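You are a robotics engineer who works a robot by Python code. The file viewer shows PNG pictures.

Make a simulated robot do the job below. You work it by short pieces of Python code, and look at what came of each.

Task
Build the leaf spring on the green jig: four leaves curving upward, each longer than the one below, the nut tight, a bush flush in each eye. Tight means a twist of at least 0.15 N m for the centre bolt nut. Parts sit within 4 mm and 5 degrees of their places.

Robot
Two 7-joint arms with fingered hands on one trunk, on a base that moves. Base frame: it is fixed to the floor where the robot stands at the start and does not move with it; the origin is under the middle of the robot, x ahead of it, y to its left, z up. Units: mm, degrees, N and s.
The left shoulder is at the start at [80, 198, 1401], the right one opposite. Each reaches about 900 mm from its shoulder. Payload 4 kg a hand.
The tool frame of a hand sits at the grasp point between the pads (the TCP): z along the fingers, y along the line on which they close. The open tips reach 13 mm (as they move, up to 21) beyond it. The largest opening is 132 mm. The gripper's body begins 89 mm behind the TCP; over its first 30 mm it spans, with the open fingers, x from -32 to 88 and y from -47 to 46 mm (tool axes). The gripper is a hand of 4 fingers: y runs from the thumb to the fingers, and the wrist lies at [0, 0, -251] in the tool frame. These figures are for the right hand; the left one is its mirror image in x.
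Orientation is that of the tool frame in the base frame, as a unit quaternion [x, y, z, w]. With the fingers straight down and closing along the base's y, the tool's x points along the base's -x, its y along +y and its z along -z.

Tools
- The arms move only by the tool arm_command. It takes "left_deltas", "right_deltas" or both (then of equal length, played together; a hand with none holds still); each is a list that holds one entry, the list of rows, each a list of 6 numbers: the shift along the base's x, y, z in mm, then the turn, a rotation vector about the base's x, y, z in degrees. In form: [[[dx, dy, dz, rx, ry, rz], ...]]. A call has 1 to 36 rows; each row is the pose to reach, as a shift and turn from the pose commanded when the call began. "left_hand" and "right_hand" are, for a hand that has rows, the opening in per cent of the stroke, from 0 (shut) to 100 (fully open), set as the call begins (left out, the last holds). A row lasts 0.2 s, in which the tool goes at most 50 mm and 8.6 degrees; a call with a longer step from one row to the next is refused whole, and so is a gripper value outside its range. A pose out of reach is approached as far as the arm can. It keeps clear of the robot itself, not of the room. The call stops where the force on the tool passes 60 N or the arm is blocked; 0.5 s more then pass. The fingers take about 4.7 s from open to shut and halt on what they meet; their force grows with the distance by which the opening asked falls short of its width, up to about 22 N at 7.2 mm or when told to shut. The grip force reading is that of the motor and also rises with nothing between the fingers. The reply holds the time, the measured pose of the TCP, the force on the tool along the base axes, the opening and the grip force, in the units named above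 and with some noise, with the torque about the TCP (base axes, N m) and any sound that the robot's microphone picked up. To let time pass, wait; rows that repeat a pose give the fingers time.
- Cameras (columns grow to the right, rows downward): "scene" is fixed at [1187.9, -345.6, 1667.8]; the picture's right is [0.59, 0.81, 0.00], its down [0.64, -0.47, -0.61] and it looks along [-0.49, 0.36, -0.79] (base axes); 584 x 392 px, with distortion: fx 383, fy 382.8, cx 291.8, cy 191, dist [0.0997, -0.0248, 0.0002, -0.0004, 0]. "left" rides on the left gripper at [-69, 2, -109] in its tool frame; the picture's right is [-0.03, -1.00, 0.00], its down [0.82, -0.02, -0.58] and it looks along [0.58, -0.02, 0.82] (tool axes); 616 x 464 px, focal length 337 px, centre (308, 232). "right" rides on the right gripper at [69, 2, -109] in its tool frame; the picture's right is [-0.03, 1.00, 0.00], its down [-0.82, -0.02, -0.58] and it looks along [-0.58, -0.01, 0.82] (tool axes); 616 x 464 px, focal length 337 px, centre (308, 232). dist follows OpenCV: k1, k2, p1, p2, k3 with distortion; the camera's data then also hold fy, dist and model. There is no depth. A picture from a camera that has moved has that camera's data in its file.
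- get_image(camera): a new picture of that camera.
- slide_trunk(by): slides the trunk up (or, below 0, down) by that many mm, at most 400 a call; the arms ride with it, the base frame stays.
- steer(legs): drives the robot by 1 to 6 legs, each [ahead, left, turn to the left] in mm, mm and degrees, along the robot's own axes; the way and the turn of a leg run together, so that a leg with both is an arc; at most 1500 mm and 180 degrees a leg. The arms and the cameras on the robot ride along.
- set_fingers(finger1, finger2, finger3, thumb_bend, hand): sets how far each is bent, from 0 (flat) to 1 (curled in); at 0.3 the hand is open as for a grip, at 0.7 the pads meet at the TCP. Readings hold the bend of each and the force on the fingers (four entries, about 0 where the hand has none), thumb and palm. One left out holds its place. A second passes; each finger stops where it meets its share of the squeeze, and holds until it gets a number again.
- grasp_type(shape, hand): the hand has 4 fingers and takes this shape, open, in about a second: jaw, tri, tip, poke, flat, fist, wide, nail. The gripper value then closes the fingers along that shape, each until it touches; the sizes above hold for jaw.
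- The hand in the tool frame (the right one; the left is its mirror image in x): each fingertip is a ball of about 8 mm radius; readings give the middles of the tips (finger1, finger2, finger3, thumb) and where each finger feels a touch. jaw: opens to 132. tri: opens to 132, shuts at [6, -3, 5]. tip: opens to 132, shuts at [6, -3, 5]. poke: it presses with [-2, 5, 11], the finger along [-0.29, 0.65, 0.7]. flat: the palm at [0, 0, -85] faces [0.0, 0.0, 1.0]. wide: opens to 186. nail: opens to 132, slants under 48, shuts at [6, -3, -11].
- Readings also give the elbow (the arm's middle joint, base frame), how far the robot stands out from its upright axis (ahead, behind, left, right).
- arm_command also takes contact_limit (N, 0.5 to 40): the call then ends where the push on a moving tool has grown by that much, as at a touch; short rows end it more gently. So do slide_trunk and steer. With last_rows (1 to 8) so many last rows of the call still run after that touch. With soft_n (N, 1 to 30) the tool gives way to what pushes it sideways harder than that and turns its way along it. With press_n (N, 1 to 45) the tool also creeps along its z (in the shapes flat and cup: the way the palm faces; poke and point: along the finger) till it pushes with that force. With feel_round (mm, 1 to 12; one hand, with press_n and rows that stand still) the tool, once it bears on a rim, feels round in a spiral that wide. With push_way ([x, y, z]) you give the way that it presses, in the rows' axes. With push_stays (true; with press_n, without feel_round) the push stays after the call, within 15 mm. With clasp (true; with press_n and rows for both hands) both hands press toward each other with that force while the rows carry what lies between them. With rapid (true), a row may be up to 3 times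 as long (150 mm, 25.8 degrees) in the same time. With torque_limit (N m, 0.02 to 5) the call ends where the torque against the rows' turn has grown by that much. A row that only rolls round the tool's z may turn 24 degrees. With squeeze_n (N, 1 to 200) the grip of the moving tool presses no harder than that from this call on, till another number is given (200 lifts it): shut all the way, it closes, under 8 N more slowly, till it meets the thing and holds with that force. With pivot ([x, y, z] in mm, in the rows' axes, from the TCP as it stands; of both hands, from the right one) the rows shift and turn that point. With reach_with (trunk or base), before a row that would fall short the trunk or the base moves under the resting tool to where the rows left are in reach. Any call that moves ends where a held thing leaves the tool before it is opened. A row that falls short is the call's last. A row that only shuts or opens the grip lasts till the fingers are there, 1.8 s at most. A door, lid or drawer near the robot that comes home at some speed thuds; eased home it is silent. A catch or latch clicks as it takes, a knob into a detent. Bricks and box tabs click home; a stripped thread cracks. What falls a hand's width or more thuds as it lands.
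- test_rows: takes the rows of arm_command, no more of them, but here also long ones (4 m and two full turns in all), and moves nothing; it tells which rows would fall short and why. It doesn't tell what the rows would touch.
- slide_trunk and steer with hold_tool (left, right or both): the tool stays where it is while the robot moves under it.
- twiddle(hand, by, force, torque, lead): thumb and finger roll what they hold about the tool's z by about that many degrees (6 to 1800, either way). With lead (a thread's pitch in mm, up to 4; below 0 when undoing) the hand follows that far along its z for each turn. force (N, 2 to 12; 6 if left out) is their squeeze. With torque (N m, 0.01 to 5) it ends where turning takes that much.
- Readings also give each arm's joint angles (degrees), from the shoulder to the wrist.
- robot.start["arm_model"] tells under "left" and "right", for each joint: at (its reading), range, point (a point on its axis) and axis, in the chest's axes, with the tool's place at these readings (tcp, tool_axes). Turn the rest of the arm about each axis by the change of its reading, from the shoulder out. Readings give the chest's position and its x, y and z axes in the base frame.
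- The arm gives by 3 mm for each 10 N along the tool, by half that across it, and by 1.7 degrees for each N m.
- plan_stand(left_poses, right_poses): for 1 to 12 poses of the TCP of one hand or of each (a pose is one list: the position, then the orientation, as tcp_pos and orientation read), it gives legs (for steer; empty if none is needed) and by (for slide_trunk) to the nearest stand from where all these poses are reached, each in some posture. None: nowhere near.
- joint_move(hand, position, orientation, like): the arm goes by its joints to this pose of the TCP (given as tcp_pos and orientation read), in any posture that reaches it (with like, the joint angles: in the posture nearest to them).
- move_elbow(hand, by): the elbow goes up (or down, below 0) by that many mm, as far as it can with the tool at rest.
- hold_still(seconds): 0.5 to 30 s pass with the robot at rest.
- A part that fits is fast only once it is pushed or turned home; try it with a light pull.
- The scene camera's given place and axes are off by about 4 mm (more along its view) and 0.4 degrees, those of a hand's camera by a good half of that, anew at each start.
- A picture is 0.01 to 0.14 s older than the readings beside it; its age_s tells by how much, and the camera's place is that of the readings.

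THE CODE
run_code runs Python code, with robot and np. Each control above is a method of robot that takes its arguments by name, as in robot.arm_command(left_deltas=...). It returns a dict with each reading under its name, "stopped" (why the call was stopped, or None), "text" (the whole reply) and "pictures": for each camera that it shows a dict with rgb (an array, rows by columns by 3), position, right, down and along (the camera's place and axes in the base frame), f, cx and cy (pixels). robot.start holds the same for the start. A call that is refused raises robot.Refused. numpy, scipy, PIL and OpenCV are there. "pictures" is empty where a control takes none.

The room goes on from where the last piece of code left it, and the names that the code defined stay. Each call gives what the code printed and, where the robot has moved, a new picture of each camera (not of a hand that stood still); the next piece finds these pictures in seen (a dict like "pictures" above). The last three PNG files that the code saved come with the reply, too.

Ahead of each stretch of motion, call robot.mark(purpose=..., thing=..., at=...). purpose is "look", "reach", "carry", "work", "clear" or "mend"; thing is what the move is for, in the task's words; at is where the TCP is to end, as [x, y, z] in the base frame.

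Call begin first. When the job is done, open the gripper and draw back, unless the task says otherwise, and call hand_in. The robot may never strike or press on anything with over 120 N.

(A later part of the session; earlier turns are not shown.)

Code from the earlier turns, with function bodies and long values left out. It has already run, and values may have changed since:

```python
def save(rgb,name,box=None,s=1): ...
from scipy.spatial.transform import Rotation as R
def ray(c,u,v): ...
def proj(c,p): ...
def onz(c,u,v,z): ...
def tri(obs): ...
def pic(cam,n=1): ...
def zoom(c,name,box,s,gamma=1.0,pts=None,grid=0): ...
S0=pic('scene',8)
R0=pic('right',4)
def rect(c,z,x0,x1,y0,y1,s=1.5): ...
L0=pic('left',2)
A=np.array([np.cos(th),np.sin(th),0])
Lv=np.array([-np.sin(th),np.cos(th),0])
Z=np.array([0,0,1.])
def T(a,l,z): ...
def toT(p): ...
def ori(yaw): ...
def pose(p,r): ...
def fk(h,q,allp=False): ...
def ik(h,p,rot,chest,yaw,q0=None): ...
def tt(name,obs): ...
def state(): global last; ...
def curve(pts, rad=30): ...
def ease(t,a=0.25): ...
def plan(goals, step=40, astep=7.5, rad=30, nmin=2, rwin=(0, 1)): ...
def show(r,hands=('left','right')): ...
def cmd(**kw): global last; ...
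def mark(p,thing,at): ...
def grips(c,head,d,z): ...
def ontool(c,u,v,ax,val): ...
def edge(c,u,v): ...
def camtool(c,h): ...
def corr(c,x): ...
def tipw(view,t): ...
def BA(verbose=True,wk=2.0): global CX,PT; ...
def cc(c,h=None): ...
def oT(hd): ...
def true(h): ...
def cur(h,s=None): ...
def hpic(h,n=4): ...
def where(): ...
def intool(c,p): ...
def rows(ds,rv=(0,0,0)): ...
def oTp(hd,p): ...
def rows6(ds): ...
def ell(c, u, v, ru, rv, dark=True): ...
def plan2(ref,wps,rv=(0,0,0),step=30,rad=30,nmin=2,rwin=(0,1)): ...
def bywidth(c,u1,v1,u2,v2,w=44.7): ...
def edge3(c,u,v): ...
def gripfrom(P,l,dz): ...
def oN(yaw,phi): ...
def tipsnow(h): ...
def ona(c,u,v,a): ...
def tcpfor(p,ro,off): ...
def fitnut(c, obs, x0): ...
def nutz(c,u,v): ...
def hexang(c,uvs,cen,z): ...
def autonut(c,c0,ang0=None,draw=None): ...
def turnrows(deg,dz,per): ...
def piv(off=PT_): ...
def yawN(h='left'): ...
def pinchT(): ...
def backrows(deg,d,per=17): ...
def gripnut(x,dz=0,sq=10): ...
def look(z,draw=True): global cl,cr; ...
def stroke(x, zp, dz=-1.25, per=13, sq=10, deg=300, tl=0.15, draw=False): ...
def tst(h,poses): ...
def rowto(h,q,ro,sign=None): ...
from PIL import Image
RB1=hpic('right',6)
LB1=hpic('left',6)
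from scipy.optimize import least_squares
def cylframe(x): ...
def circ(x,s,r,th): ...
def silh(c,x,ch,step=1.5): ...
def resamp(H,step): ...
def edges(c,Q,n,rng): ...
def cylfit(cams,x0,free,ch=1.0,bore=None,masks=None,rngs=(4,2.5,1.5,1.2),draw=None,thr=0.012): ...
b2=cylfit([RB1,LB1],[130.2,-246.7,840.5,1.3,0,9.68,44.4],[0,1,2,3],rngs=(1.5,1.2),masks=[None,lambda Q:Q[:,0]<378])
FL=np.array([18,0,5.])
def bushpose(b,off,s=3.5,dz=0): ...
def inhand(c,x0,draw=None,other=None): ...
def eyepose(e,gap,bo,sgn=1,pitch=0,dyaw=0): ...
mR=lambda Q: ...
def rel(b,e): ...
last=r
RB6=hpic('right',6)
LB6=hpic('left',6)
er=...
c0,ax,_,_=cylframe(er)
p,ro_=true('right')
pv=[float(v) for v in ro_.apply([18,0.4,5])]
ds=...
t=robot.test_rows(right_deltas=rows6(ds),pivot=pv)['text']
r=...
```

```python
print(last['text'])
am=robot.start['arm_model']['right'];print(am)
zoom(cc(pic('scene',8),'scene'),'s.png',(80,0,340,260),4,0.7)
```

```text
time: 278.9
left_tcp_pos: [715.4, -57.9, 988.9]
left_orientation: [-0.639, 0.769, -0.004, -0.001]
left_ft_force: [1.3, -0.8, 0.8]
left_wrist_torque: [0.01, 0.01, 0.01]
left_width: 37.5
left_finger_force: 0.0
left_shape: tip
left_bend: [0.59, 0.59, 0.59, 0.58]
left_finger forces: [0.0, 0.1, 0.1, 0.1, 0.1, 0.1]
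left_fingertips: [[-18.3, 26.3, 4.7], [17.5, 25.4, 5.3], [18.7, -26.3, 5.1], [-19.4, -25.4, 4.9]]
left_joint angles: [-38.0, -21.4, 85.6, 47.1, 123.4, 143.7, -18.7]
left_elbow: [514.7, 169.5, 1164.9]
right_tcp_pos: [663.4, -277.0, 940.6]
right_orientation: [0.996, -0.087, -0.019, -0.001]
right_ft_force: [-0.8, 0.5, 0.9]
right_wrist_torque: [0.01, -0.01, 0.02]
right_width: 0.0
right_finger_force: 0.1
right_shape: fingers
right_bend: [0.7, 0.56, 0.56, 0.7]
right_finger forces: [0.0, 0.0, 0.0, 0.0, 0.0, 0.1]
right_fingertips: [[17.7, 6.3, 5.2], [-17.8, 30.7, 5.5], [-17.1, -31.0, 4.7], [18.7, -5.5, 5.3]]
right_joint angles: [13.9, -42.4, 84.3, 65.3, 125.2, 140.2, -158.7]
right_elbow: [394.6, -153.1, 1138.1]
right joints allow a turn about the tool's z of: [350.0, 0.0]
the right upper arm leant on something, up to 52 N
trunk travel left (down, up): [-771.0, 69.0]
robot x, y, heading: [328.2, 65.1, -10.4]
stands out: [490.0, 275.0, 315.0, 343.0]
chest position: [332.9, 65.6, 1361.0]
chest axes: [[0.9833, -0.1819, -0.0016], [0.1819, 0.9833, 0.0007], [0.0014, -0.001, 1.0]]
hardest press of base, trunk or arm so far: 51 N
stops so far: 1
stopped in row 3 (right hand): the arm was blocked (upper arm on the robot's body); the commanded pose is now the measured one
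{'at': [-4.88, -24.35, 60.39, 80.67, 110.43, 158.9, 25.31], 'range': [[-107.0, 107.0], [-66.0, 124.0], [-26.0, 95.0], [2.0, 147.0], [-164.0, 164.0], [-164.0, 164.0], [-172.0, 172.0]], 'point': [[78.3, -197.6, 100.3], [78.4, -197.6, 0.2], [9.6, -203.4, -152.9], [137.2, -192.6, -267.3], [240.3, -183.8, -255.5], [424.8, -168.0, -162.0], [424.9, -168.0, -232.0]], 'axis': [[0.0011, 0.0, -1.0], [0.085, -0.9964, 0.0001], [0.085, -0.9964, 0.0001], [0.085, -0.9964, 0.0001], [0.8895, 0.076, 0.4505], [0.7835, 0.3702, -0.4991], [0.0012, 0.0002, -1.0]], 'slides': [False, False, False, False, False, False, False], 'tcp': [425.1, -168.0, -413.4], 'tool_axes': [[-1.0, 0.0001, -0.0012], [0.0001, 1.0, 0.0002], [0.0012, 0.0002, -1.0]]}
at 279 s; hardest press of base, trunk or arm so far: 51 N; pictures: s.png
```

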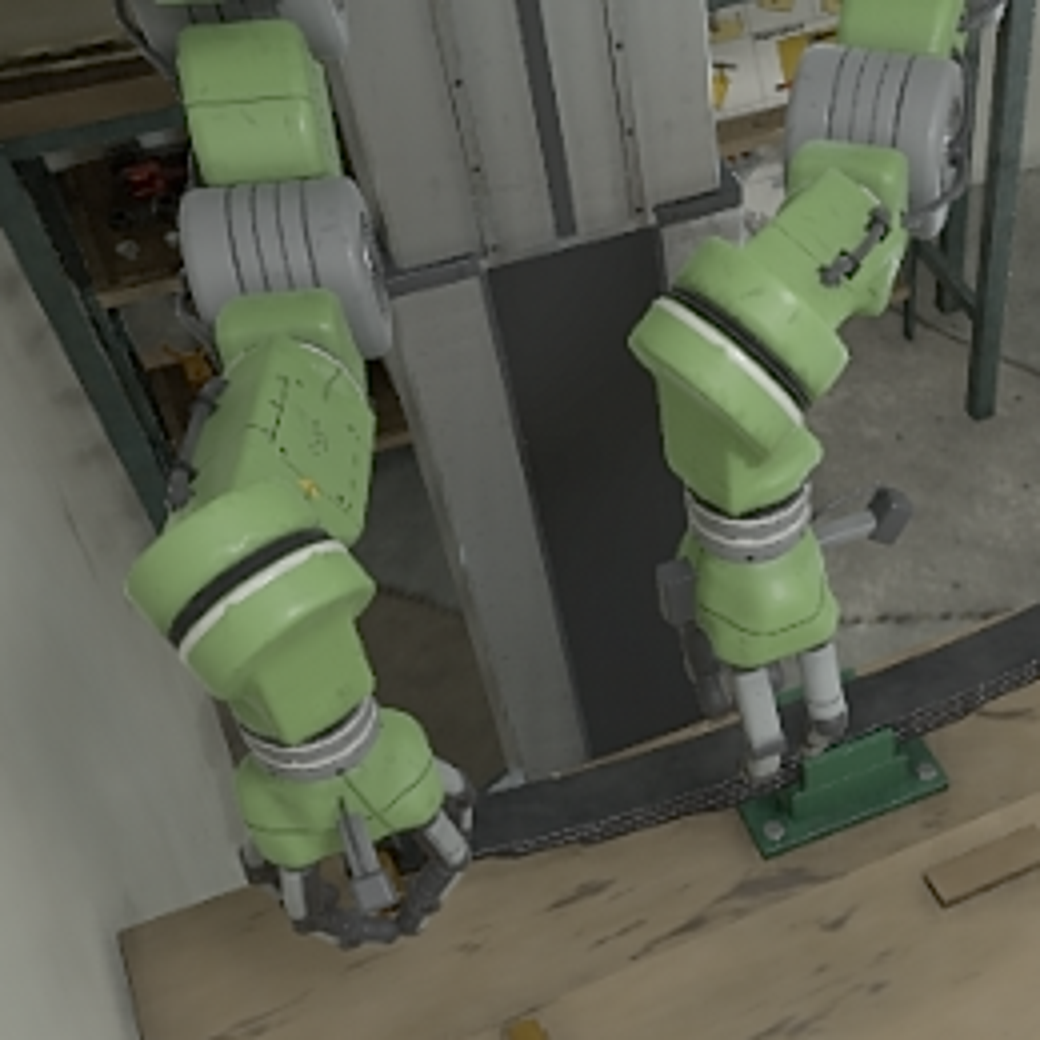

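```python
p,ro_=true('right');pv=[float(v) for v in ro_.apply([18,0.4,5])]
mark('mend','bush',T(56,-291.7,947))
ds=[(0,0,0,0,2,0),(-0.5,0,0,0,7,0),(-1.5,0,0,0,13,0),(-3,0,0,0,19,0),(-5,0,0,0,22,0)]
t=robot.test_rows(right_deltas=rows6(ds),pivot=pv)['text'];print(t)
if t.startswith('every'):
    r=cmd(right_deltas=rows6(ds),pivot=pv);print(r['right_fingertips'],r.get('right_touch'),r['right_joint angles'])
    RB7=hpic('right',6);LB7=hpic('left',6)
    zoom(RB7,'r.png',(200,100,420,340),4,0.5,grid=20);zoom(LB7,'l.png',(175,350,355,440),7,0.55,grid=10)
    er=cylfit([RB7],[4.7,-291.5,936.3,0.5,0,16.04,44.33],[0,1,2,3],ch=0.5,masks=[lambda Q:Q[:,1]>proj(RB7,T(27,-291.5,934))[0,1]],rngs=(5,4,3,2,1.5),draw='b.png')
    c0,ax,_,_=cylframe(er);print('face',toT(c0+22.2*ax),'balls',toT(RB7['tcp']+RB7['rot'].apply([18.2,0.4,5.2])))
```

```text
every row is in reach
right fingertips at the last pose, as now bent (base frame): [[676.0, -286.0, 935.0], [639.0, -304.0, 950.0], [650.0, -243.0, 950.0], [679.0, -275.0, 935.0]]
t 280.5 stopped: None
   right joints allow a turn about the tool's z of: [350.0, 0.0]
   the right upper arm leant on something, up to 20 N
   chest position: [332.7, 65.6, 1361.0]
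   hardest press of base, trunk or arm so far: 51 N
   stops so far: 1
right T [  51.51 -292.01  944.8 ] ypr [169.93 -24.    -0.09] F [0.1, 0.6, 0.0] M [0.01, 0.02, -0.04] w 0.0 g 0.1 [0.0, 0.0, 0.0, 0.1, 0.1, 0.0]
[[17.7, 6.3, 5.2], [-17.8, 30.7, 5.5], [-17.1, -31.0, 4.7], [18.7, -5.5, 5.3]] None [10.9, -21.2, 95.2, 19.5, 104.9, 159.4, -172.8]
cyl [3.24, -292.44, 936.2, 0.34, 0.0, 16.04, 44.33] med res 0.17 149
face [  25.44 -292.31  936.2 ] balls [  66.36 -291.69  933.23]
at 281 s; hardest press of base, trunk or arm so far: 51 N; pictures: scene, right, r.png, l.png, b.png
```

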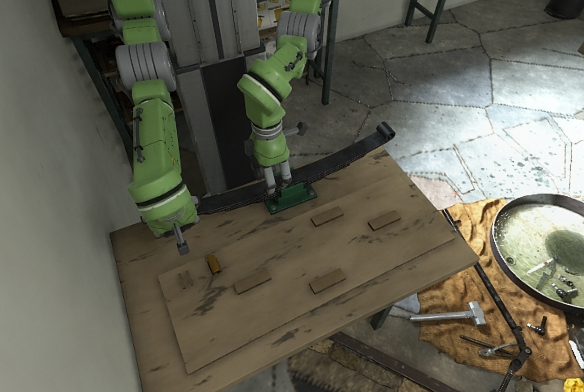

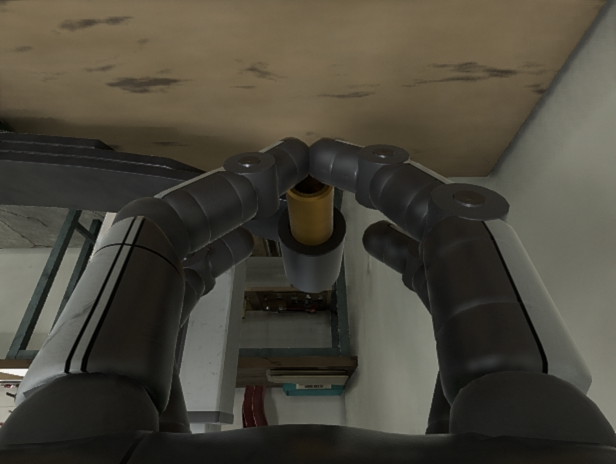

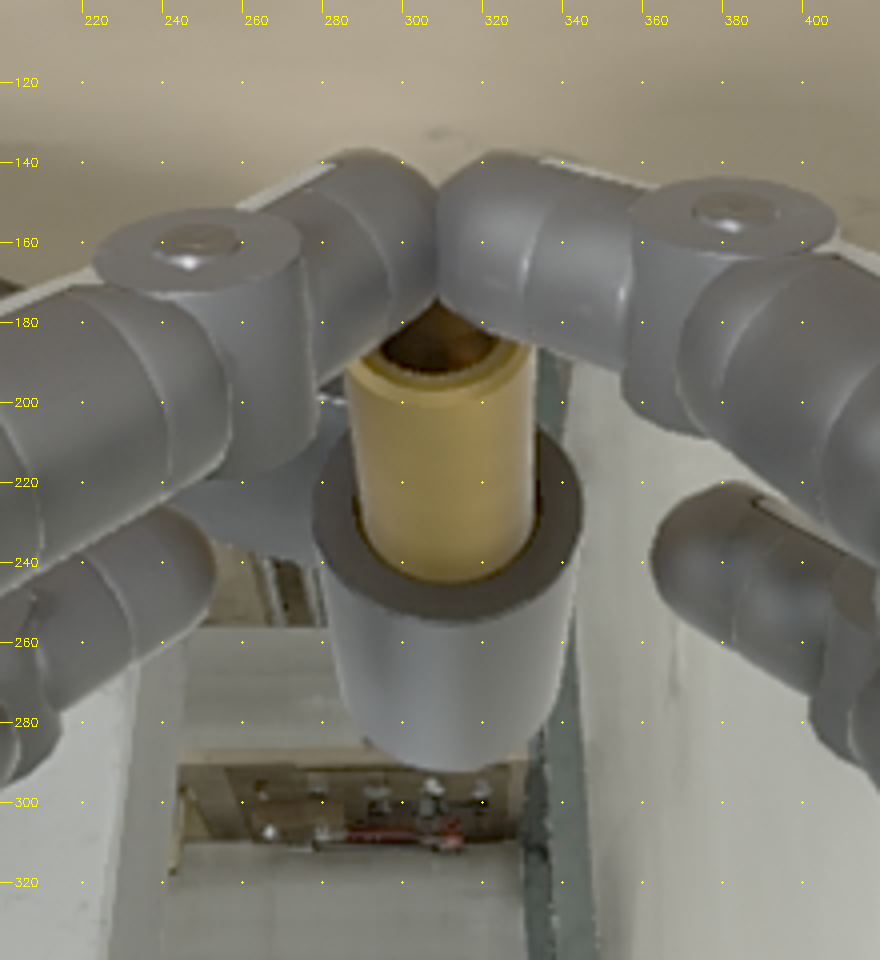

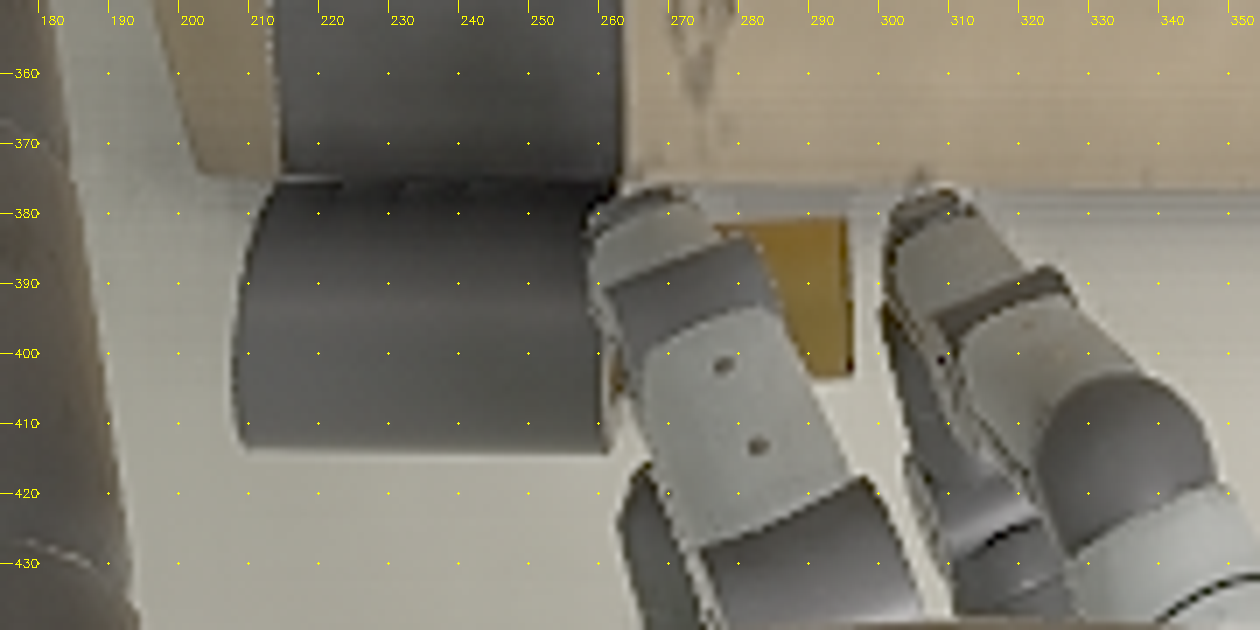

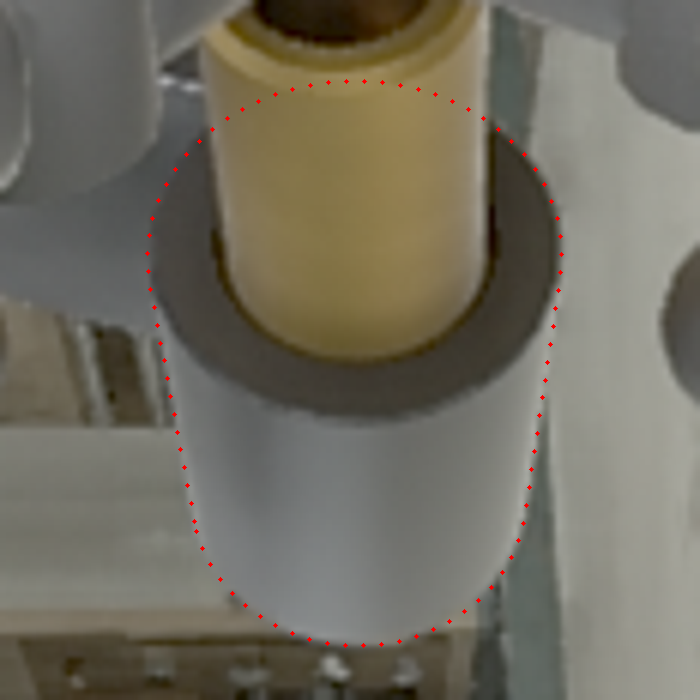

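```python
def fk(h,q):
    m=robot.start['arm_model'][h];Rc=R.identity();tc=np.zeros(3);pts=[]
    for i in range(7):
        pt=np.array(m['point'][i]);ax=np.array(m['axis'][i]);ax=ax/np.linalg.norm(ax);pts.append(Rc.apply(pt)+tc)
        Ri=R.from_rotvec(ax*(q[i]-m['at'][i]),degrees=True);tc=Rc.apply(pt-Ri.apply(pt))+tc;Rc=Rc*Ri
    return Rc.apply(m['tcp'])+tc,Rc*R.from_matrix(np.array(m['tool_axes']).T),np.array(pts)
def chest(r=None):
    r=r or last;return np.array(r['chest position']),R.from_matrix(np.array(r['chest axes']).T)
def ikfam(h,p,ro,q0,shift=np.zeros(3),j3s=(60,70,78,84,90,94)):
    cp,cR=chest();pc=cR.inv().apply(p-cp-shift);rc=cR.inv()*ro;rg=np.array(robot.start['arm_model'][h]['range'])
    for j3 in j3s:
        def f(v):
            q=np.insert(v,2,j3);a,b,_=fk(h,q);return np.r_[a-pc,(b*rc.inv()).as_rotvec(degrees=True)*4]
        s=least_squares(f,np.delete(np.array(q0,float),2));q=np.insert(s.x,2,j3)
        print('  ',q.round(0).tolist(),'err',round(np.abs(s.fun).max(),1),'ok' if np.all((q>=rg[:,0])&(q<=rg[:,1])) else 'LIMIT','J3pt',fk(h,q)[2][2].round(0).tolist())
print('contact posture',fk('right',[13.9,-42.4,84.3,65.3,125.2,140.2,-158.7])[2][2:4].round(0).tolist())
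print('earlier ok',fk('right',[-16.2,-46.7,69.5,90.9,113.2,151.9,-48.4])[2][2].round(0).tolist())
q0=last['right_joint angles'];a,b,_=fk('right',q0);cp,cR=chest();print(toT(cR.apply(a)+cp))
for ph,yw in ((24,0.5),(21,-2),(18,-2)):
    ro=R.from_rotvec(Z*yw,degrees=True)*R.from_rotvec(Lv*ph,degrees=True)*oN(0,0)
    print(ph,yw);ikfam('right',tcpfor(T(28,-292.2,936),ro,[18.2,0.4,5.2]),ro,q0,j3s=(78,84,90,94))
```

```text
contact posture [[-31.0, -170.0, -124.0], [104.0, -204.0, -225.0]]
earlier ok [-39.0, -232.0, -115.0]
[  51.23 -291.58  945.29]
24 0.5
   [12.0, -31.0, 78.0, 55.0, 84.0, 180.0, -195.0] err 28.7 LIMIT J3pt [-7.0, -179.0, -143.0]
   [12.0, -32.0, 84.0, 48.0, 84.0, 180.0, -195.0] err 21.2 LIMIT J3pt [-8.0, -179.0, -142.0]
   [12.0, -33.0, 90.0, 41.0, 84.0, 180.0, -194.0] err 12.3 LIMIT J3pt [-10.0, -179.0, -142.0]
   [12.0, -33.0, 94.0, 36.0, 84.0, 180.0, -194.0] err 5.6 LIMIT J3pt [-11.0, -178.0, -141.0]
21 -2
   [13.0, -34.0, 78.0, 60.0, 85.0, 180.0, -193.0] err 22.6 LIMIT J3pt [-13.0, -177.0, -139.0]
   [13.0, -35.0, 84.0, 53.0, 85.0, 180.0, -193.0] err 15.4 LIMIT J3pt [-15.0, -176.0, -138.0]
   [13.0, -36.0, 90.0, 46.0, 85.0, 180.0, -192.0] err 7.2 LIMIT J3pt [-17.0, -176.0, -136.0]
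   [13.0, -36.0, 94.0, 42.0, 86.0, 180.0, -192.0] err 1.0 LIMIT J3pt [-18.0, -175.0, -135.0]
18 -2
   [13.0, -36.0, 78.0, 64.0, 86.0, 180.0, -193.0] err 16.0 LIMIT J3pt [-17.0, -175.0, -136.0]
   [13.0, -37.0, 84.0, 58.0, 86.0, 180.0, -193.0] err 9.1 LIMIT J3pt [-20.0, -174.0, -134.0]
   [13.0, -38.0, 90.0, 51.0, 86.0, 180.0, -193.0] err 1.3 LIMIT J3pt [-23.0, -174.0, -132.0]
   [13.0, -40.0, 94.0, 47.0, 99.0, 166.0, -179.0] err 0.0 LIMIT J3pt [-26.0, -173.0, -129.0]
at 281 s; hardest press of base, trunk or arm so far: 51 N; pictures: none, as the robot has not moved
```

```python
for sh,name in ((60*Z,'up60'),(-70*A,'back70'),(-100*A,'back100')):
    for ph in (20,12):
        ro=R.from_rotvec(Lv*ph,degrees=True)*oN(0,0)
        print(name,ph);ikfam('right',tcpfor(T(28,-292.2,936),ro,[18.2,0.4,5.2]),ro,[12,-30,80,50,125,140,-158],shift=sh,j3s=(66,74,82,90))
ql=[-50,20,30,40,140,110,-100]
for sh,name in ((0*Z,'here'),(60*Z,'up60'),(-70*A,'back70'),(-100*Z,'down100'),(-70*A-150*Z,'back70 down150')):
    q,ro=bushpose(b2,FL);print('left pick',name);ikfam('left',q,ro,ql,shift=sh,j3s=(5,20,40))
for sh,name in ((150*Lv,'left150'),(150*Lv-80*A,'left150 back80'),(220*Lv-40*A,'left220 back40')):
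    print('left push',name);ikfam('left',T(12,298,942),oN(-180,0),[0,-30,80,50,125,140,-100],shift=sh,j3s=(66,74,82,90))
print(robot.start['arm_model']['left'])
```

```text
up60 20
   [13.0, -27.0, 66.0, 61.0, 88.0, 177.0, -191.0] err 0.0 LIMIT J3pt [4.0, -181.0, -150.0]
   [13.0, -30.0, 74.0, 54.0, 105.0, 160.0, -174.0] err 0.0 LIMIT J3pt [-4.0, -179.0, -145.0]
   [13.0, -33.0, 82.0, 46.0, 113.0, 151.0, -166.0] err 0.0 ok J3pt [-12.0, -177.0, -140.0]
   [13.0, -36.0, 90.0, 37.0, 120.0, 143.0, -159.0] err 0.0 ok J3pt [-17.0, -176.0, -136.0]
up60 12
   [14.0, -34.0, 66.0, 71.0, 113.0, 152.0, -168.0] err 0.0 ok J3pt [-13.0, -175.0, -139.0]
   [14.0, -38.0, 74.0, 64.0, 119.0, 145.0, -163.0] err 0.0 ok J3pt [-22.0, -172.0, -132.0]
   [14.0, -42.0, 82.0, 57.0, 124.0, 139.0, -158.0] err 0.0 ok J3pt [-31.0, -170.0, -125.0]
   [14.0, -46.0, 90.0, 49.0, 128.0, 133.0, -153.0] err 0.0 ok J3pt [-38.0, -169.0, -118.0]
back70 20
   [11.0, -11.0, 66.0, 48.0, 86.0, 180.0, -192.0] err 22.2 LIMIT J3pt [48.0, -192.0, -165.0]
   [11.0, -12.0, 74.0, 40.0, 86.0, 180.0, -192.0] err 10.8 LIMIT J3pt [43.0, -191.0, -164.0]
   [11.0, -15.0, 82.0, 33.0, 94.0, 172.0, -183.0] err 0.0 LIMIT J3pt [37.0, -190.0, -162.0]
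   [11.0, -16.0, 90.0, 22.0, 110.0, 155.0, -168.0] err 0.0 ok J3pt [34.0, -189.0, -161.0]
back70 12
   [12.0, -18.0, 66.0, 62.0, 87.0, 180.0, -193.0] err 7.7 LIMIT J3pt [27.0, -187.0, -159.0]
   [12.0, -21.0, 74.0, 54.0, 96.0, 172.0, -184.0] err 0.0 LIMIT J3pt [21.0, -186.0, -157.0]
   [12.0, -24.0, 82.0, 46.0, 109.0, 157.0, -170.0] err 0.0 ok J3pt [12.0, -184.0, -154.0]
   [12.0, -26.0, 90.0, 37.0, 117.0, 148.0, -162.0] err 0.0 ok J3pt [6.0, -183.0, -150.0]
back100 20
   [10.0, -2.0, 66.0, 37.0, 86.0, 180.0, -191.0] err 9.8 LIMIT J3pt [73.0, -197.0, -168.0]
   [10.0, -5.0, 74.0, 31.0, 95.0, 171.0, -182.0] err 0.0 LIMIT J3pt [65.0, -195.0, -167.0]
   [10.0, -6.0, 82.0, 19.0, 110.0, 155.0, -167.0] err 0.0 ok J3pt [63.0, -195.0, -167.0]
   [10.0, -5.0, 90.0, 5.0, 120.0, 143.0, -156.0] err 0.0 ok J3pt [66.0, -195.0, -167.0]
back100 12
   [11.0, -11.0, 66.0, 53.0, 87.0, 180.0, -192.0] err 0.1 LIMIT J3pt [48.0, -192.0, -165.0]
   [11.0, -14.0, 74.0, 45.0, 107.0, 160.0, -172.0] err 0.0 ok J3pt [40.0, -190.0, -163.0]
   [11.0, -16.0, 82.0, 36.0, 116.0, 150.0, -163.0] err 0.0 ok J3pt [33.0, -189.0, -161.0]
   [11.0, -17.0, 90.0, 25.0, 123.0, 141.0, -156.0] err 0.0 ok J3pt [29.0, -188.0, -160.0]
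left pick here
   [-46.0, 57.0, 5.0, 10.0, 155.0, 85.0, -67.0] err 2.2 ok J3pt [176.0, 95.0, -91.0]
   [-46.0, 49.0, 20.0, 3.0, 156.0, 84.0, -67.0] err 5.6 ok J3pt [166.0, 105.0, -109.0]
   [-46.0, 39.0, 40.0, -7.0, 157.0, 80.0, -65.0] err 13.1 LIMIT J3pt [151.0, 121.0, -131.0]
left pick up60
   [-46.0, 52.0, 5.0, 10.0, 159.0, 75.0, -63.0] err 11.7 ok J3pt [170.0, 102.0, -103.0]
   [-46.0, 44.0, 20.0, 3.0, 160.0, 73.0, -63.0] err 14.9 ok J3pt [159.0, 113.0, -120.0]
   [-46.0, 33.0, 40.0, -7.0, 161.0, 69.0, -62.0] err 22.2 LIMIT J3pt [142.0, 131.0, -140.0]
left pick back70
   [-42.0, 58.0, 5.0, 10.0, 158.0, 79.0, -69.0] err 19.2 ok J3pt [184.0, 102.0, -89.0]
   [-42.0, 50.0, 20.0, 3.0, 158.0, 77.0, -69.0] err 22.5 ok J3pt [175.0, 111.0, -107.0]
   [-42.0, 40.0, 40.0, -7.0, 159.0, 74.0, -68.0] err 30.2 LIMIT J3pt [158.0, 126.0, -129.0]
left pick down100
   [-46.0, 50.0, 5.0, 44.0, 137.0, 123.0, -85.0] err 0.0 ok J3pt [167.0, 105.0, -108.0]
   [-46.0, 45.0, 20.0, 31.0, 141.0, 118.0, -82.0] err 0.0 ok J3pt [160.0, 112.0, -119.0]
   [-46.0, 48.0, 40.0, -7.0, 151.0, 97.0, -72.0] err 1.0 LIMIT J3pt [165.0, 107.0, -112.0]
left pick back70 down150
   [-42.0, 71.0, 5.0, 10.0, 32.0, 257.0, -195.0] err 3.7 LIMIT J3pt [197.0, 91.0, -54.0]
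   [-42.0, 64.0, 20.0, 3.0, 149.0, 101.0, -78.0] err 7.3 ok J3pt [190.0, 97.0, -75.0]
   [-42.0, 53.0, 40.0, -7.0, 150.0, 97.0, -77.0] err 15.1 LIMIT J3pt [178.0, 108.0, -100.0]
left push left150
   [-7.0, -44.0, 66.0, 93.0, 116.0, 153.0, -147.0] err 0.0 ok J3pt [-37.0, 212.0, -121.0]
   [-7.0, -49.0, 74.0, 87.0, 122.0, 146.0, -141.0] err 0.0 ok J3pt [-48.0, 214.0, -110.0]
   [-7.0, -55.0, 82.0, 81.0, 127.0, 139.0, -136.0] err 0.0 ok J3pt [-57.0, 215.0, -97.0]
   [-7.0, -60.0, 90.0, 75.0, 131.0, 132.0, -132.0] err 0.0 ok J3pt [-66.0, 216.0, -83.0]
left push left150 back80
   [-6.0, -27.0, 66.0, 74.0, 118.0, 150.0, -147.0] err 0.0 ok J3pt [3.0, 205.0, -150.0]
   [-6.0, -31.0, 74.0, 68.0, 123.0, 144.0, -141.0] err 0.0 ok J3pt [-8.0, 206.0, -144.0]
   [-6.0, -35.0, 82.0, 61.0, 128.0, 137.0, -137.0] err 0.0 ok J3pt [-18.0, 207.0, -137.0]
   [-6.0, -39.0, 90.0, 53.0, 132.0, 131.0, -132.0] err 0.0 ok J3pt [-26.0, 208.0, -131.0]
left push left220 back40
   [-19.0, -32.0, 66.0, 80.0, 116.0, 152.0, -135.0] err 0.0 ok J3pt [-6.0, 226.0, -142.0]
   [-19.0, -37.0, 74.0, 74.0, 122.0, 145.0, -130.0] err 0.0 ok J3pt [-16.0, 230.0, -135.0]
   [-19.0, -41.0, 82.0, 68.0, 127.0, 139.0, -125.0] err 0.0 ok J3pt [-26.0, 233.0, -126.0]
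   [-19.0, -46.0, 90.0, 61.0, 131.0, 133.0, -120.0] err 0.0 ok J3pt [-35.0, 236.0, -118.0]
{'at': [-5.2, -59.91, 95.11, 82.52, 107.13, 162.5, -157.67], 'range': [[-107.0, 107.0], [-66.0, 124.0], [-26.0, 95.0], [2.0, 147.0], [-164.0, 164.0], [-164.0, 164.0], [-172.0, 172.0]], 'point': [[78.3, 197.5, 100.3], [78.4, 197.5, 0.2], [-66.2, 210.7, -84.1], [59.7, 199.2, -200.4], [162.4, 189.9, -186.8], [345.2, 173.3, -90.1], [345.3, 173.2, -160.1]], 'axis': [[-0.0011, 0.0, 1.0], [-0.0906, -0.9959, -0.0001], [-0.0906, -0.9959, -0.0001], [-0.0906, -0.9959, -0.0001], [-0.881, 0.0802, -0.4662], [-0.8018, 0.3289, 0.4989], [-0.0014, 0.0003, 1.0]], 'slides': [False, False, False, False, False, False, False], 'tcp': [345.6, 173.2, -341.4], 'tool_axes': [[-1.0, -0.0003, -0.0014], [-0.0003, 1.0, -0.0003], [0.0014, -0.0003, -1.0]]}
at 281 s; hardest press of base, trunk or arm so far: 51 N; pictures: none, as the robot has not moved
```

```python
sh=-45*A-45*Lv
p,ro=true('right');print('during drive end');ikfam('right',p,ro,q0,shift=sh,j3s=(82,86,90,94))
for ph in (20,16):
    ro=R.from_rotvec(Lv*ph,degrees=True)*oN(0,0)
    print(ph);ikfam('right',tcpfor(T(28,-292.2,936),ro,[18.2,0.4,5.2]),ro,[12,-30,80,50,125,140,-158],shift=sh,j3s=(82,86,90,94))
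print([toT(onz(LB1,u,v,z)).round(0).tolist() for z in (250,320) for u,v in ((120,108),(90,106),(58,88))])
print('wall foot',[toT(onz(LB1,u,v,0)).round(0).tolist() for u,v in ((100,151),(135,152))],[toT(onz(RB1,u,v,0)).round(0).tolist() for u,v in ((347,282),(346,315))])
zoom(LB1,'l.png',(0,0,200,260),4,0.45,grid=20);zoom(RB7,'r.png',(0,100,616,464),2,0.45,grid=50)
ims=[np.asarray(Image.fromarray((255*(np.asarray(c['rgb'],float)/255)**0.6).astype(np.uint8)).resize((616,464))) for c in (S0,R0,L0)]
Image.fromarray(np.hstack(ims)).save('old.png')
```

```text
during drive end
   [4.0, -7.0, 82.0, 20.0, 76.0, 192.0, -198.0] err 0.0 LIMIT J3pt [57.0, -196.0, -166.0]
   [4.0, -7.0, 86.0, 14.0, 109.0, 158.0, -164.0] err 0.0 ok J3pt [57.0, -196.0, -166.0]
   [4.0, -7.0, 90.0, 7.0, 115.0, 151.0, -158.0] err 0.0 ok J3pt [59.0, -196.0, -167.0]
   [4.0, -5.0, 94.0, -2.0, 121.0, 144.0, -152.0] err 0.0 LIMIT J3pt [64.0, -196.0, -167.0]
20
   [5.0, -24.0, 82.0, 43.0, 88.0, 180.0, -185.0] err 10.2 LIMIT J3pt [12.0, -192.0, -154.0]
   [5.0, -24.0, 86.0, 39.0, 88.0, 180.0, -185.0] err 3.8 LIMIT J3pt [9.0, -191.0, -153.0]
   [5.0, -25.0, 90.0, 35.0, 98.0, 170.0, -175.0] err 0.0 LIMIT J3pt [7.0, -191.0, -152.0]
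   [5.0, -26.0, 94.0, 30.0, 107.0, 161.0, -167.0] err 0.0 ok J3pt [5.0, -191.0, -151.0]
16
   [5.0, -28.0, 82.0, 50.0, 88.0, 180.0, -186.0] err 2.9 LIMIT J3pt [1.0, -190.0, -149.0]
   [5.0, -29.0, 86.0, 46.0, 99.0, 169.0, -175.0] err 0.0 LIMIT J3pt [-2.0, -190.0, -147.0]
   [5.0, -30.0, 90.0, 42.0, 107.0, 161.0, -167.0] err 0.0 ok J3pt [-6.0, -190.0, -145.0]
   [5.0, -31.0, 94.0, 37.0, 112.0, 155.0, -162.0] err 0.0 ok J3pt [-9.0, -190.0, -143.0]
[[-388.0, -240.0, 250.0], [-459.0, -237.0, 250.0], [-520.0, -197.0, 250.0], [-351.0, -220.0, 320.0], [-416.0, -217.0, 320.0], [-472.0, -181.0, 320.0]]
wall foot [[-629.0, -456.0, 0.0], [-512.0, -457.0, 0.0]] [[-868.0, -450.0, 0.0], [-1085.0, -453.0, 0.0]]
at 281 s; hardest press of base, trunk or arm so far: 51 N; pictures: l.png, r.png, old.png
```

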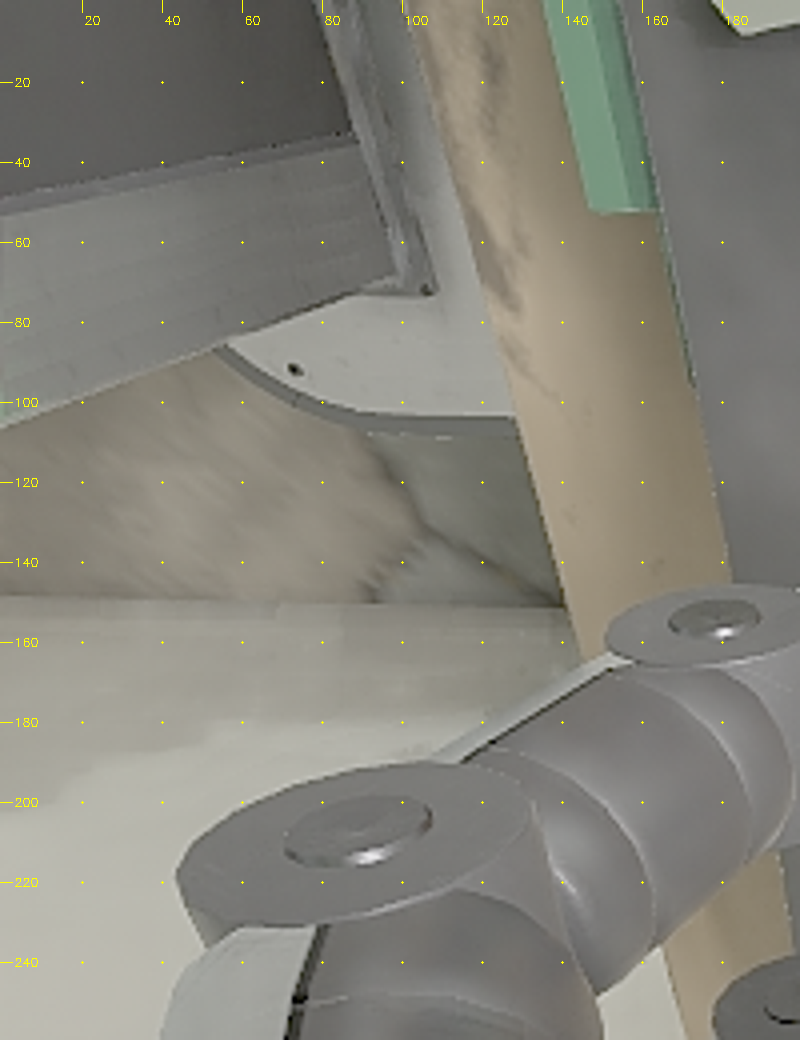

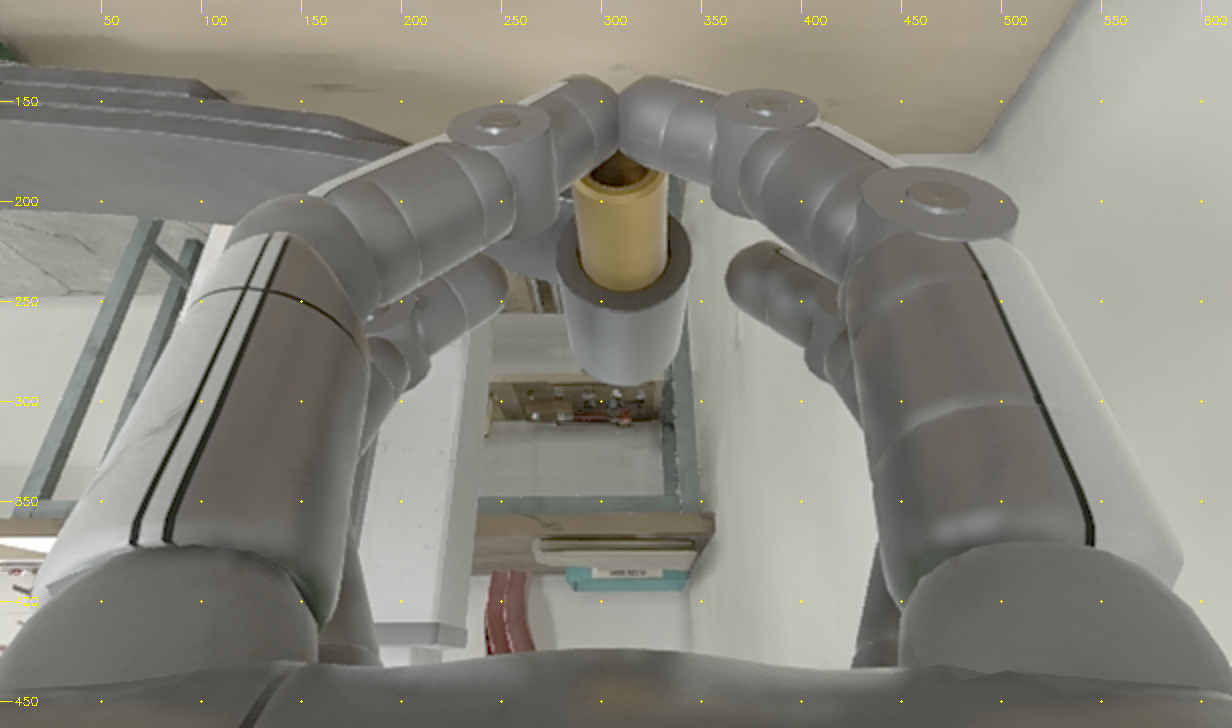

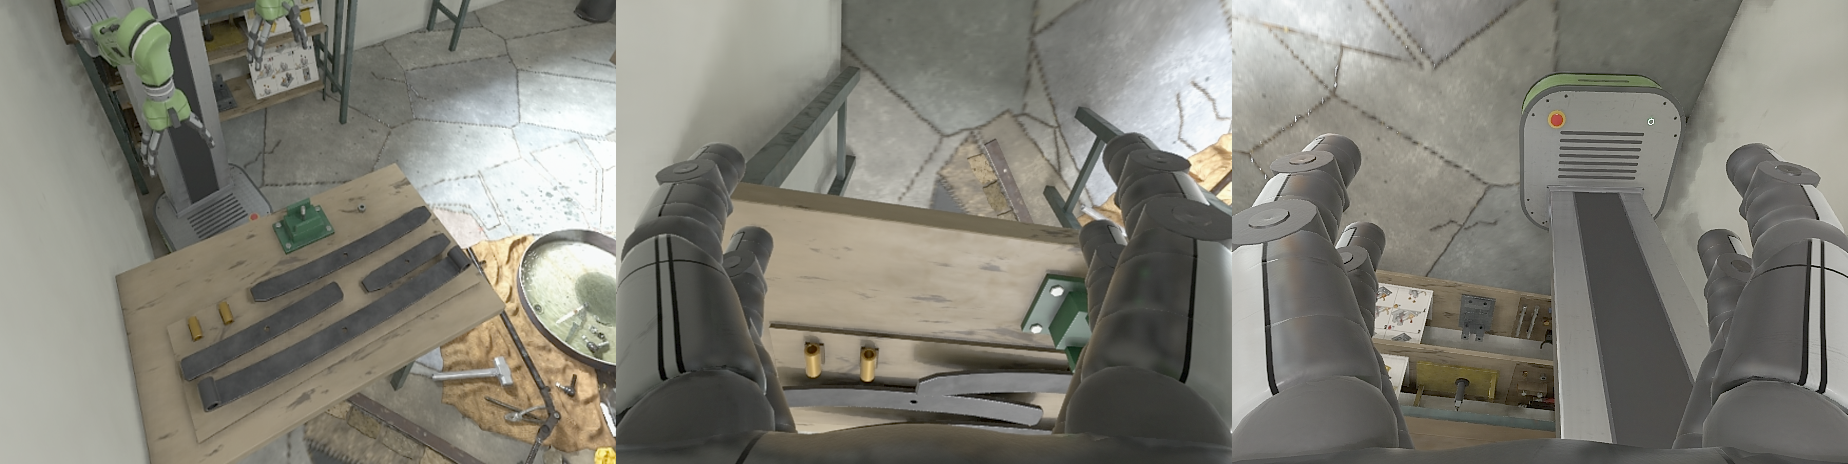

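```python
mark('mend','bush',cur('right')[0])
r=robot.steer(legs=[[-45,-45,0]],hold_tool='both');last=r;show(r);print(r['robot x, y, heading'],r['right_joint angles'],r['left_joint angles'])
def viewR(tag=''):
    global RBn,LBn
    RBn=hpic('right',6);LBn=hpic('left',6)
    zoom(RBn,'r.png',(200,100,420,340),4,0.5,grid=20);zoom(LBn,'l.png',(175,350,355,440),7,0.55,grid=10)
viewR()
er=cylfit([RBn],[3.7,-291.8,936.3,0.5,0,16.04,44.33],[0,1,2,3],ch=0.5,masks=[lambda Q:Q[:,1]>proj(RBn,T(27,-291.5,934))[0,1]],rngs=(5,4,3,2,1.5),draw='b.png')
c0,ax,_,_=cylframe(er);face=toT(c0+22.2*ax);balls=toT(RBn['tcp']+RBn['rot'].apply([18.2,0.4,5.2]));print('face',face,'balls',balls)
```

```text
t 281.0 stopped: None
   chest position: [333.0, 65.5, 1361.0]
   hardest press of base, trunk or arm so far: 51 N
   stops so far: 1
   cut short: leg 1
left T [ 62.44 -66.56 989.2 ] ypr [79.45  0.38 -0.28] F [0.0, -0.4, 0.4] M [-0.02, -0.01, 0.0] w 37.5 g 0.0 [0.0, 0.0, 0.1, 0.0, 0.1, 0.1]
right T [  51.91 -291.94  944.7 ] ypr [169.93 -24.    -0.09] F [-0.2, 0.4, 0.0] M [0.01, -0.03, 0.01] w 0.0 g 0.1 [0.0, 0.0, 0.0, 0.0, 0.1, 0.0]
[328.2, 65.1, -10.4] [10.9, -21.2, 95.2, 19.6, 104.9, 159.4, -172.7] [-38.1, -21.6, 85.7, 47.2, 123.3, 143.7, -18.7]
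cyl [3.24, -292.52, 936.39, 0.34, 0.0, 16.04, 44.33] med res 0.12 149
face [  25.44 -292.39  936.39] balls [  66.62 -291.74  933.18]
at 281 s; hardest press of base, trunk or arm so far: 51 N; pictures: scene, r.png, l.png, b.png
```

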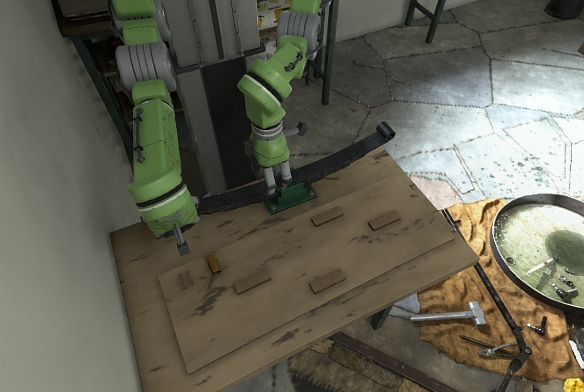

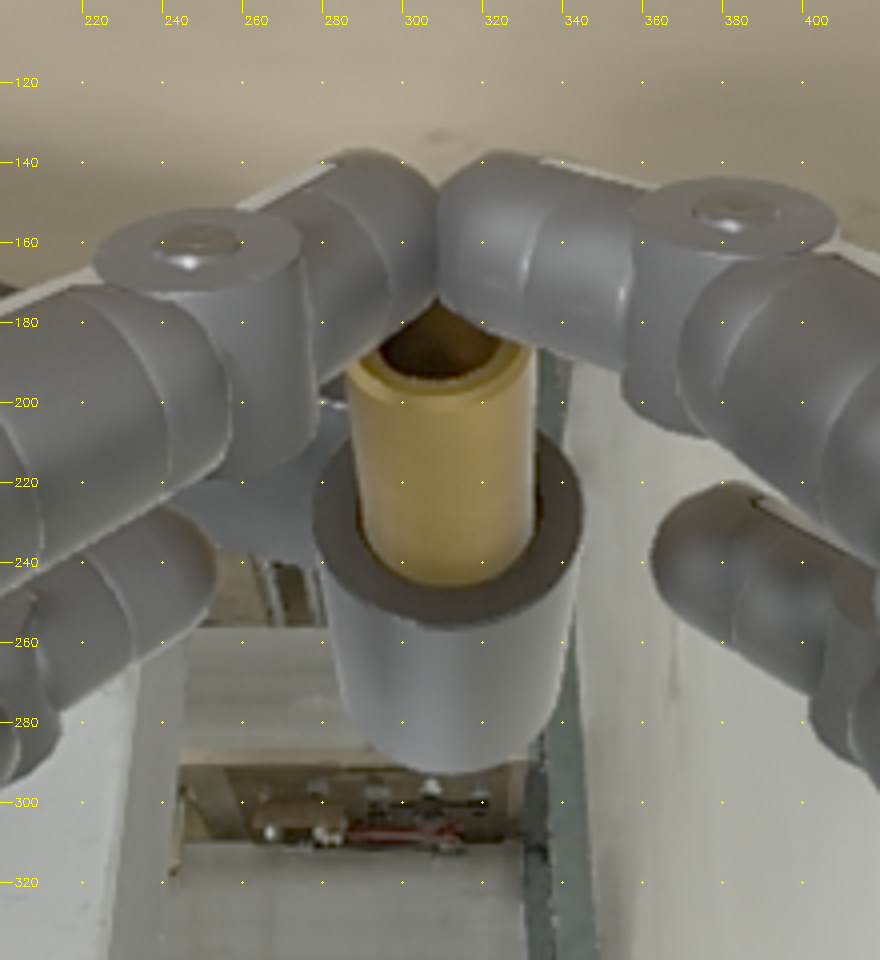

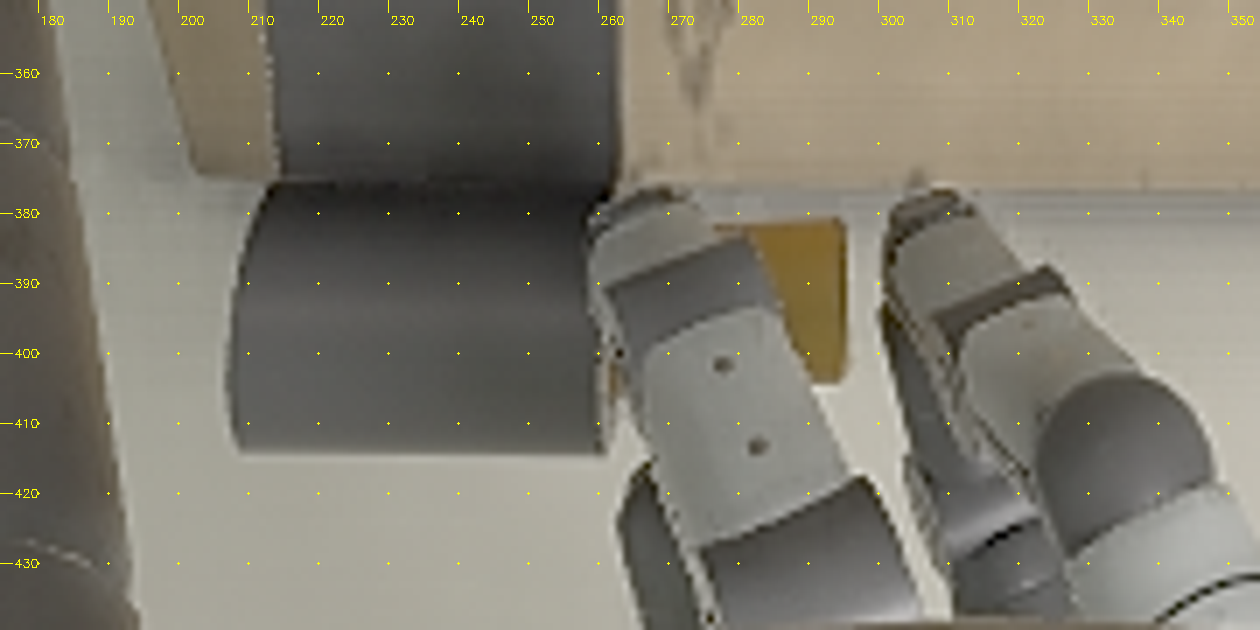

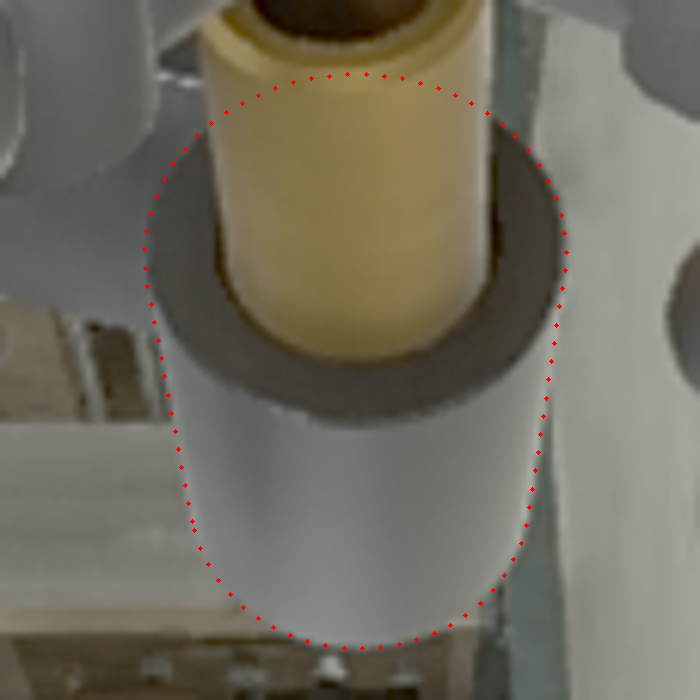

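```python
mark('work','bush',cur('right')[0]-24*A)
r=robot.steer(legs=[[-24,0,0]],contact_limit=5);last=r;show(r);print(r['robot x, y, heading'],r['right_joint angles'],r.get('right_touch'))
def viewR(tag=''):
    global RBn,LBn,face,balls
    RBn=hpic('right',6);LBn=hpic('left',6)
    zoom(RBn,'r.png',(220,100,400,300),5,0.5,grid=20);zoom(LBn,'l.png',(215,350,355,440),9,0.55,grid=10)
    er=cylfit([RBn],[3.7,-291.8,936.3,0.5,0,16.04,44.33],[0,1,2,3],ch=0.5,masks=[lambda Q:Q[:,1]>max(200,proj(RBn,T(27,-291.5,934))[0,1])],rngs=(5,4,3,2,1.5),draw='b.png')
    c0,ax,_,_=cylframe(er);face=toT(c0+22.2*ax);balls=toT(RBn['tcp']+RBn['rot'].apply([18.2,0.4,5.2]));print('face',face,'balls',balls)
viewR()
```

```text
t 282.4 stopped: None
   chest position: [310.1, 69.4, 1360.4]
   hardest press of base, trunk or arm so far: 51 N
   stops so far: 1
left T [ 38.23 -67.68 989.2 ] ypr [79.45  0.31 -0.19] F [-0.7, -0.1, 0.2] M [0.0, -0.01, 0.0] w 37.5 g 0.0 [0.1, 0.1, 0.0, 0.0, 0.0, 0.0]
right T [  29.93 -291.41  943.9 ] ypr [170.05 -24.01  -0.11] F [0.4, 0.1, 0.1] M [0.0, -0.01, -0.01] w 0.0 g 0.1 [0.1, 0.0, 0.0, 0.0, 0.0, 0.0]
[305.4, 68.7, -10.5] [10.8, -21.1, 95.1, 19.5, 104.9, 159.4, -172.7] None
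cyl [3.7, -291.8, 936.3, 0.5, 0.0, 16.04, 44.33] med res 0.7 123
face [  25.9  -291.61  936.3 ] balls [  44.72 -291.1   931.15]
at 282 s; hardest press of base, trunk or arm so far: 51 N; pictures: scene, right, left, r.png, l.png, b.png
```

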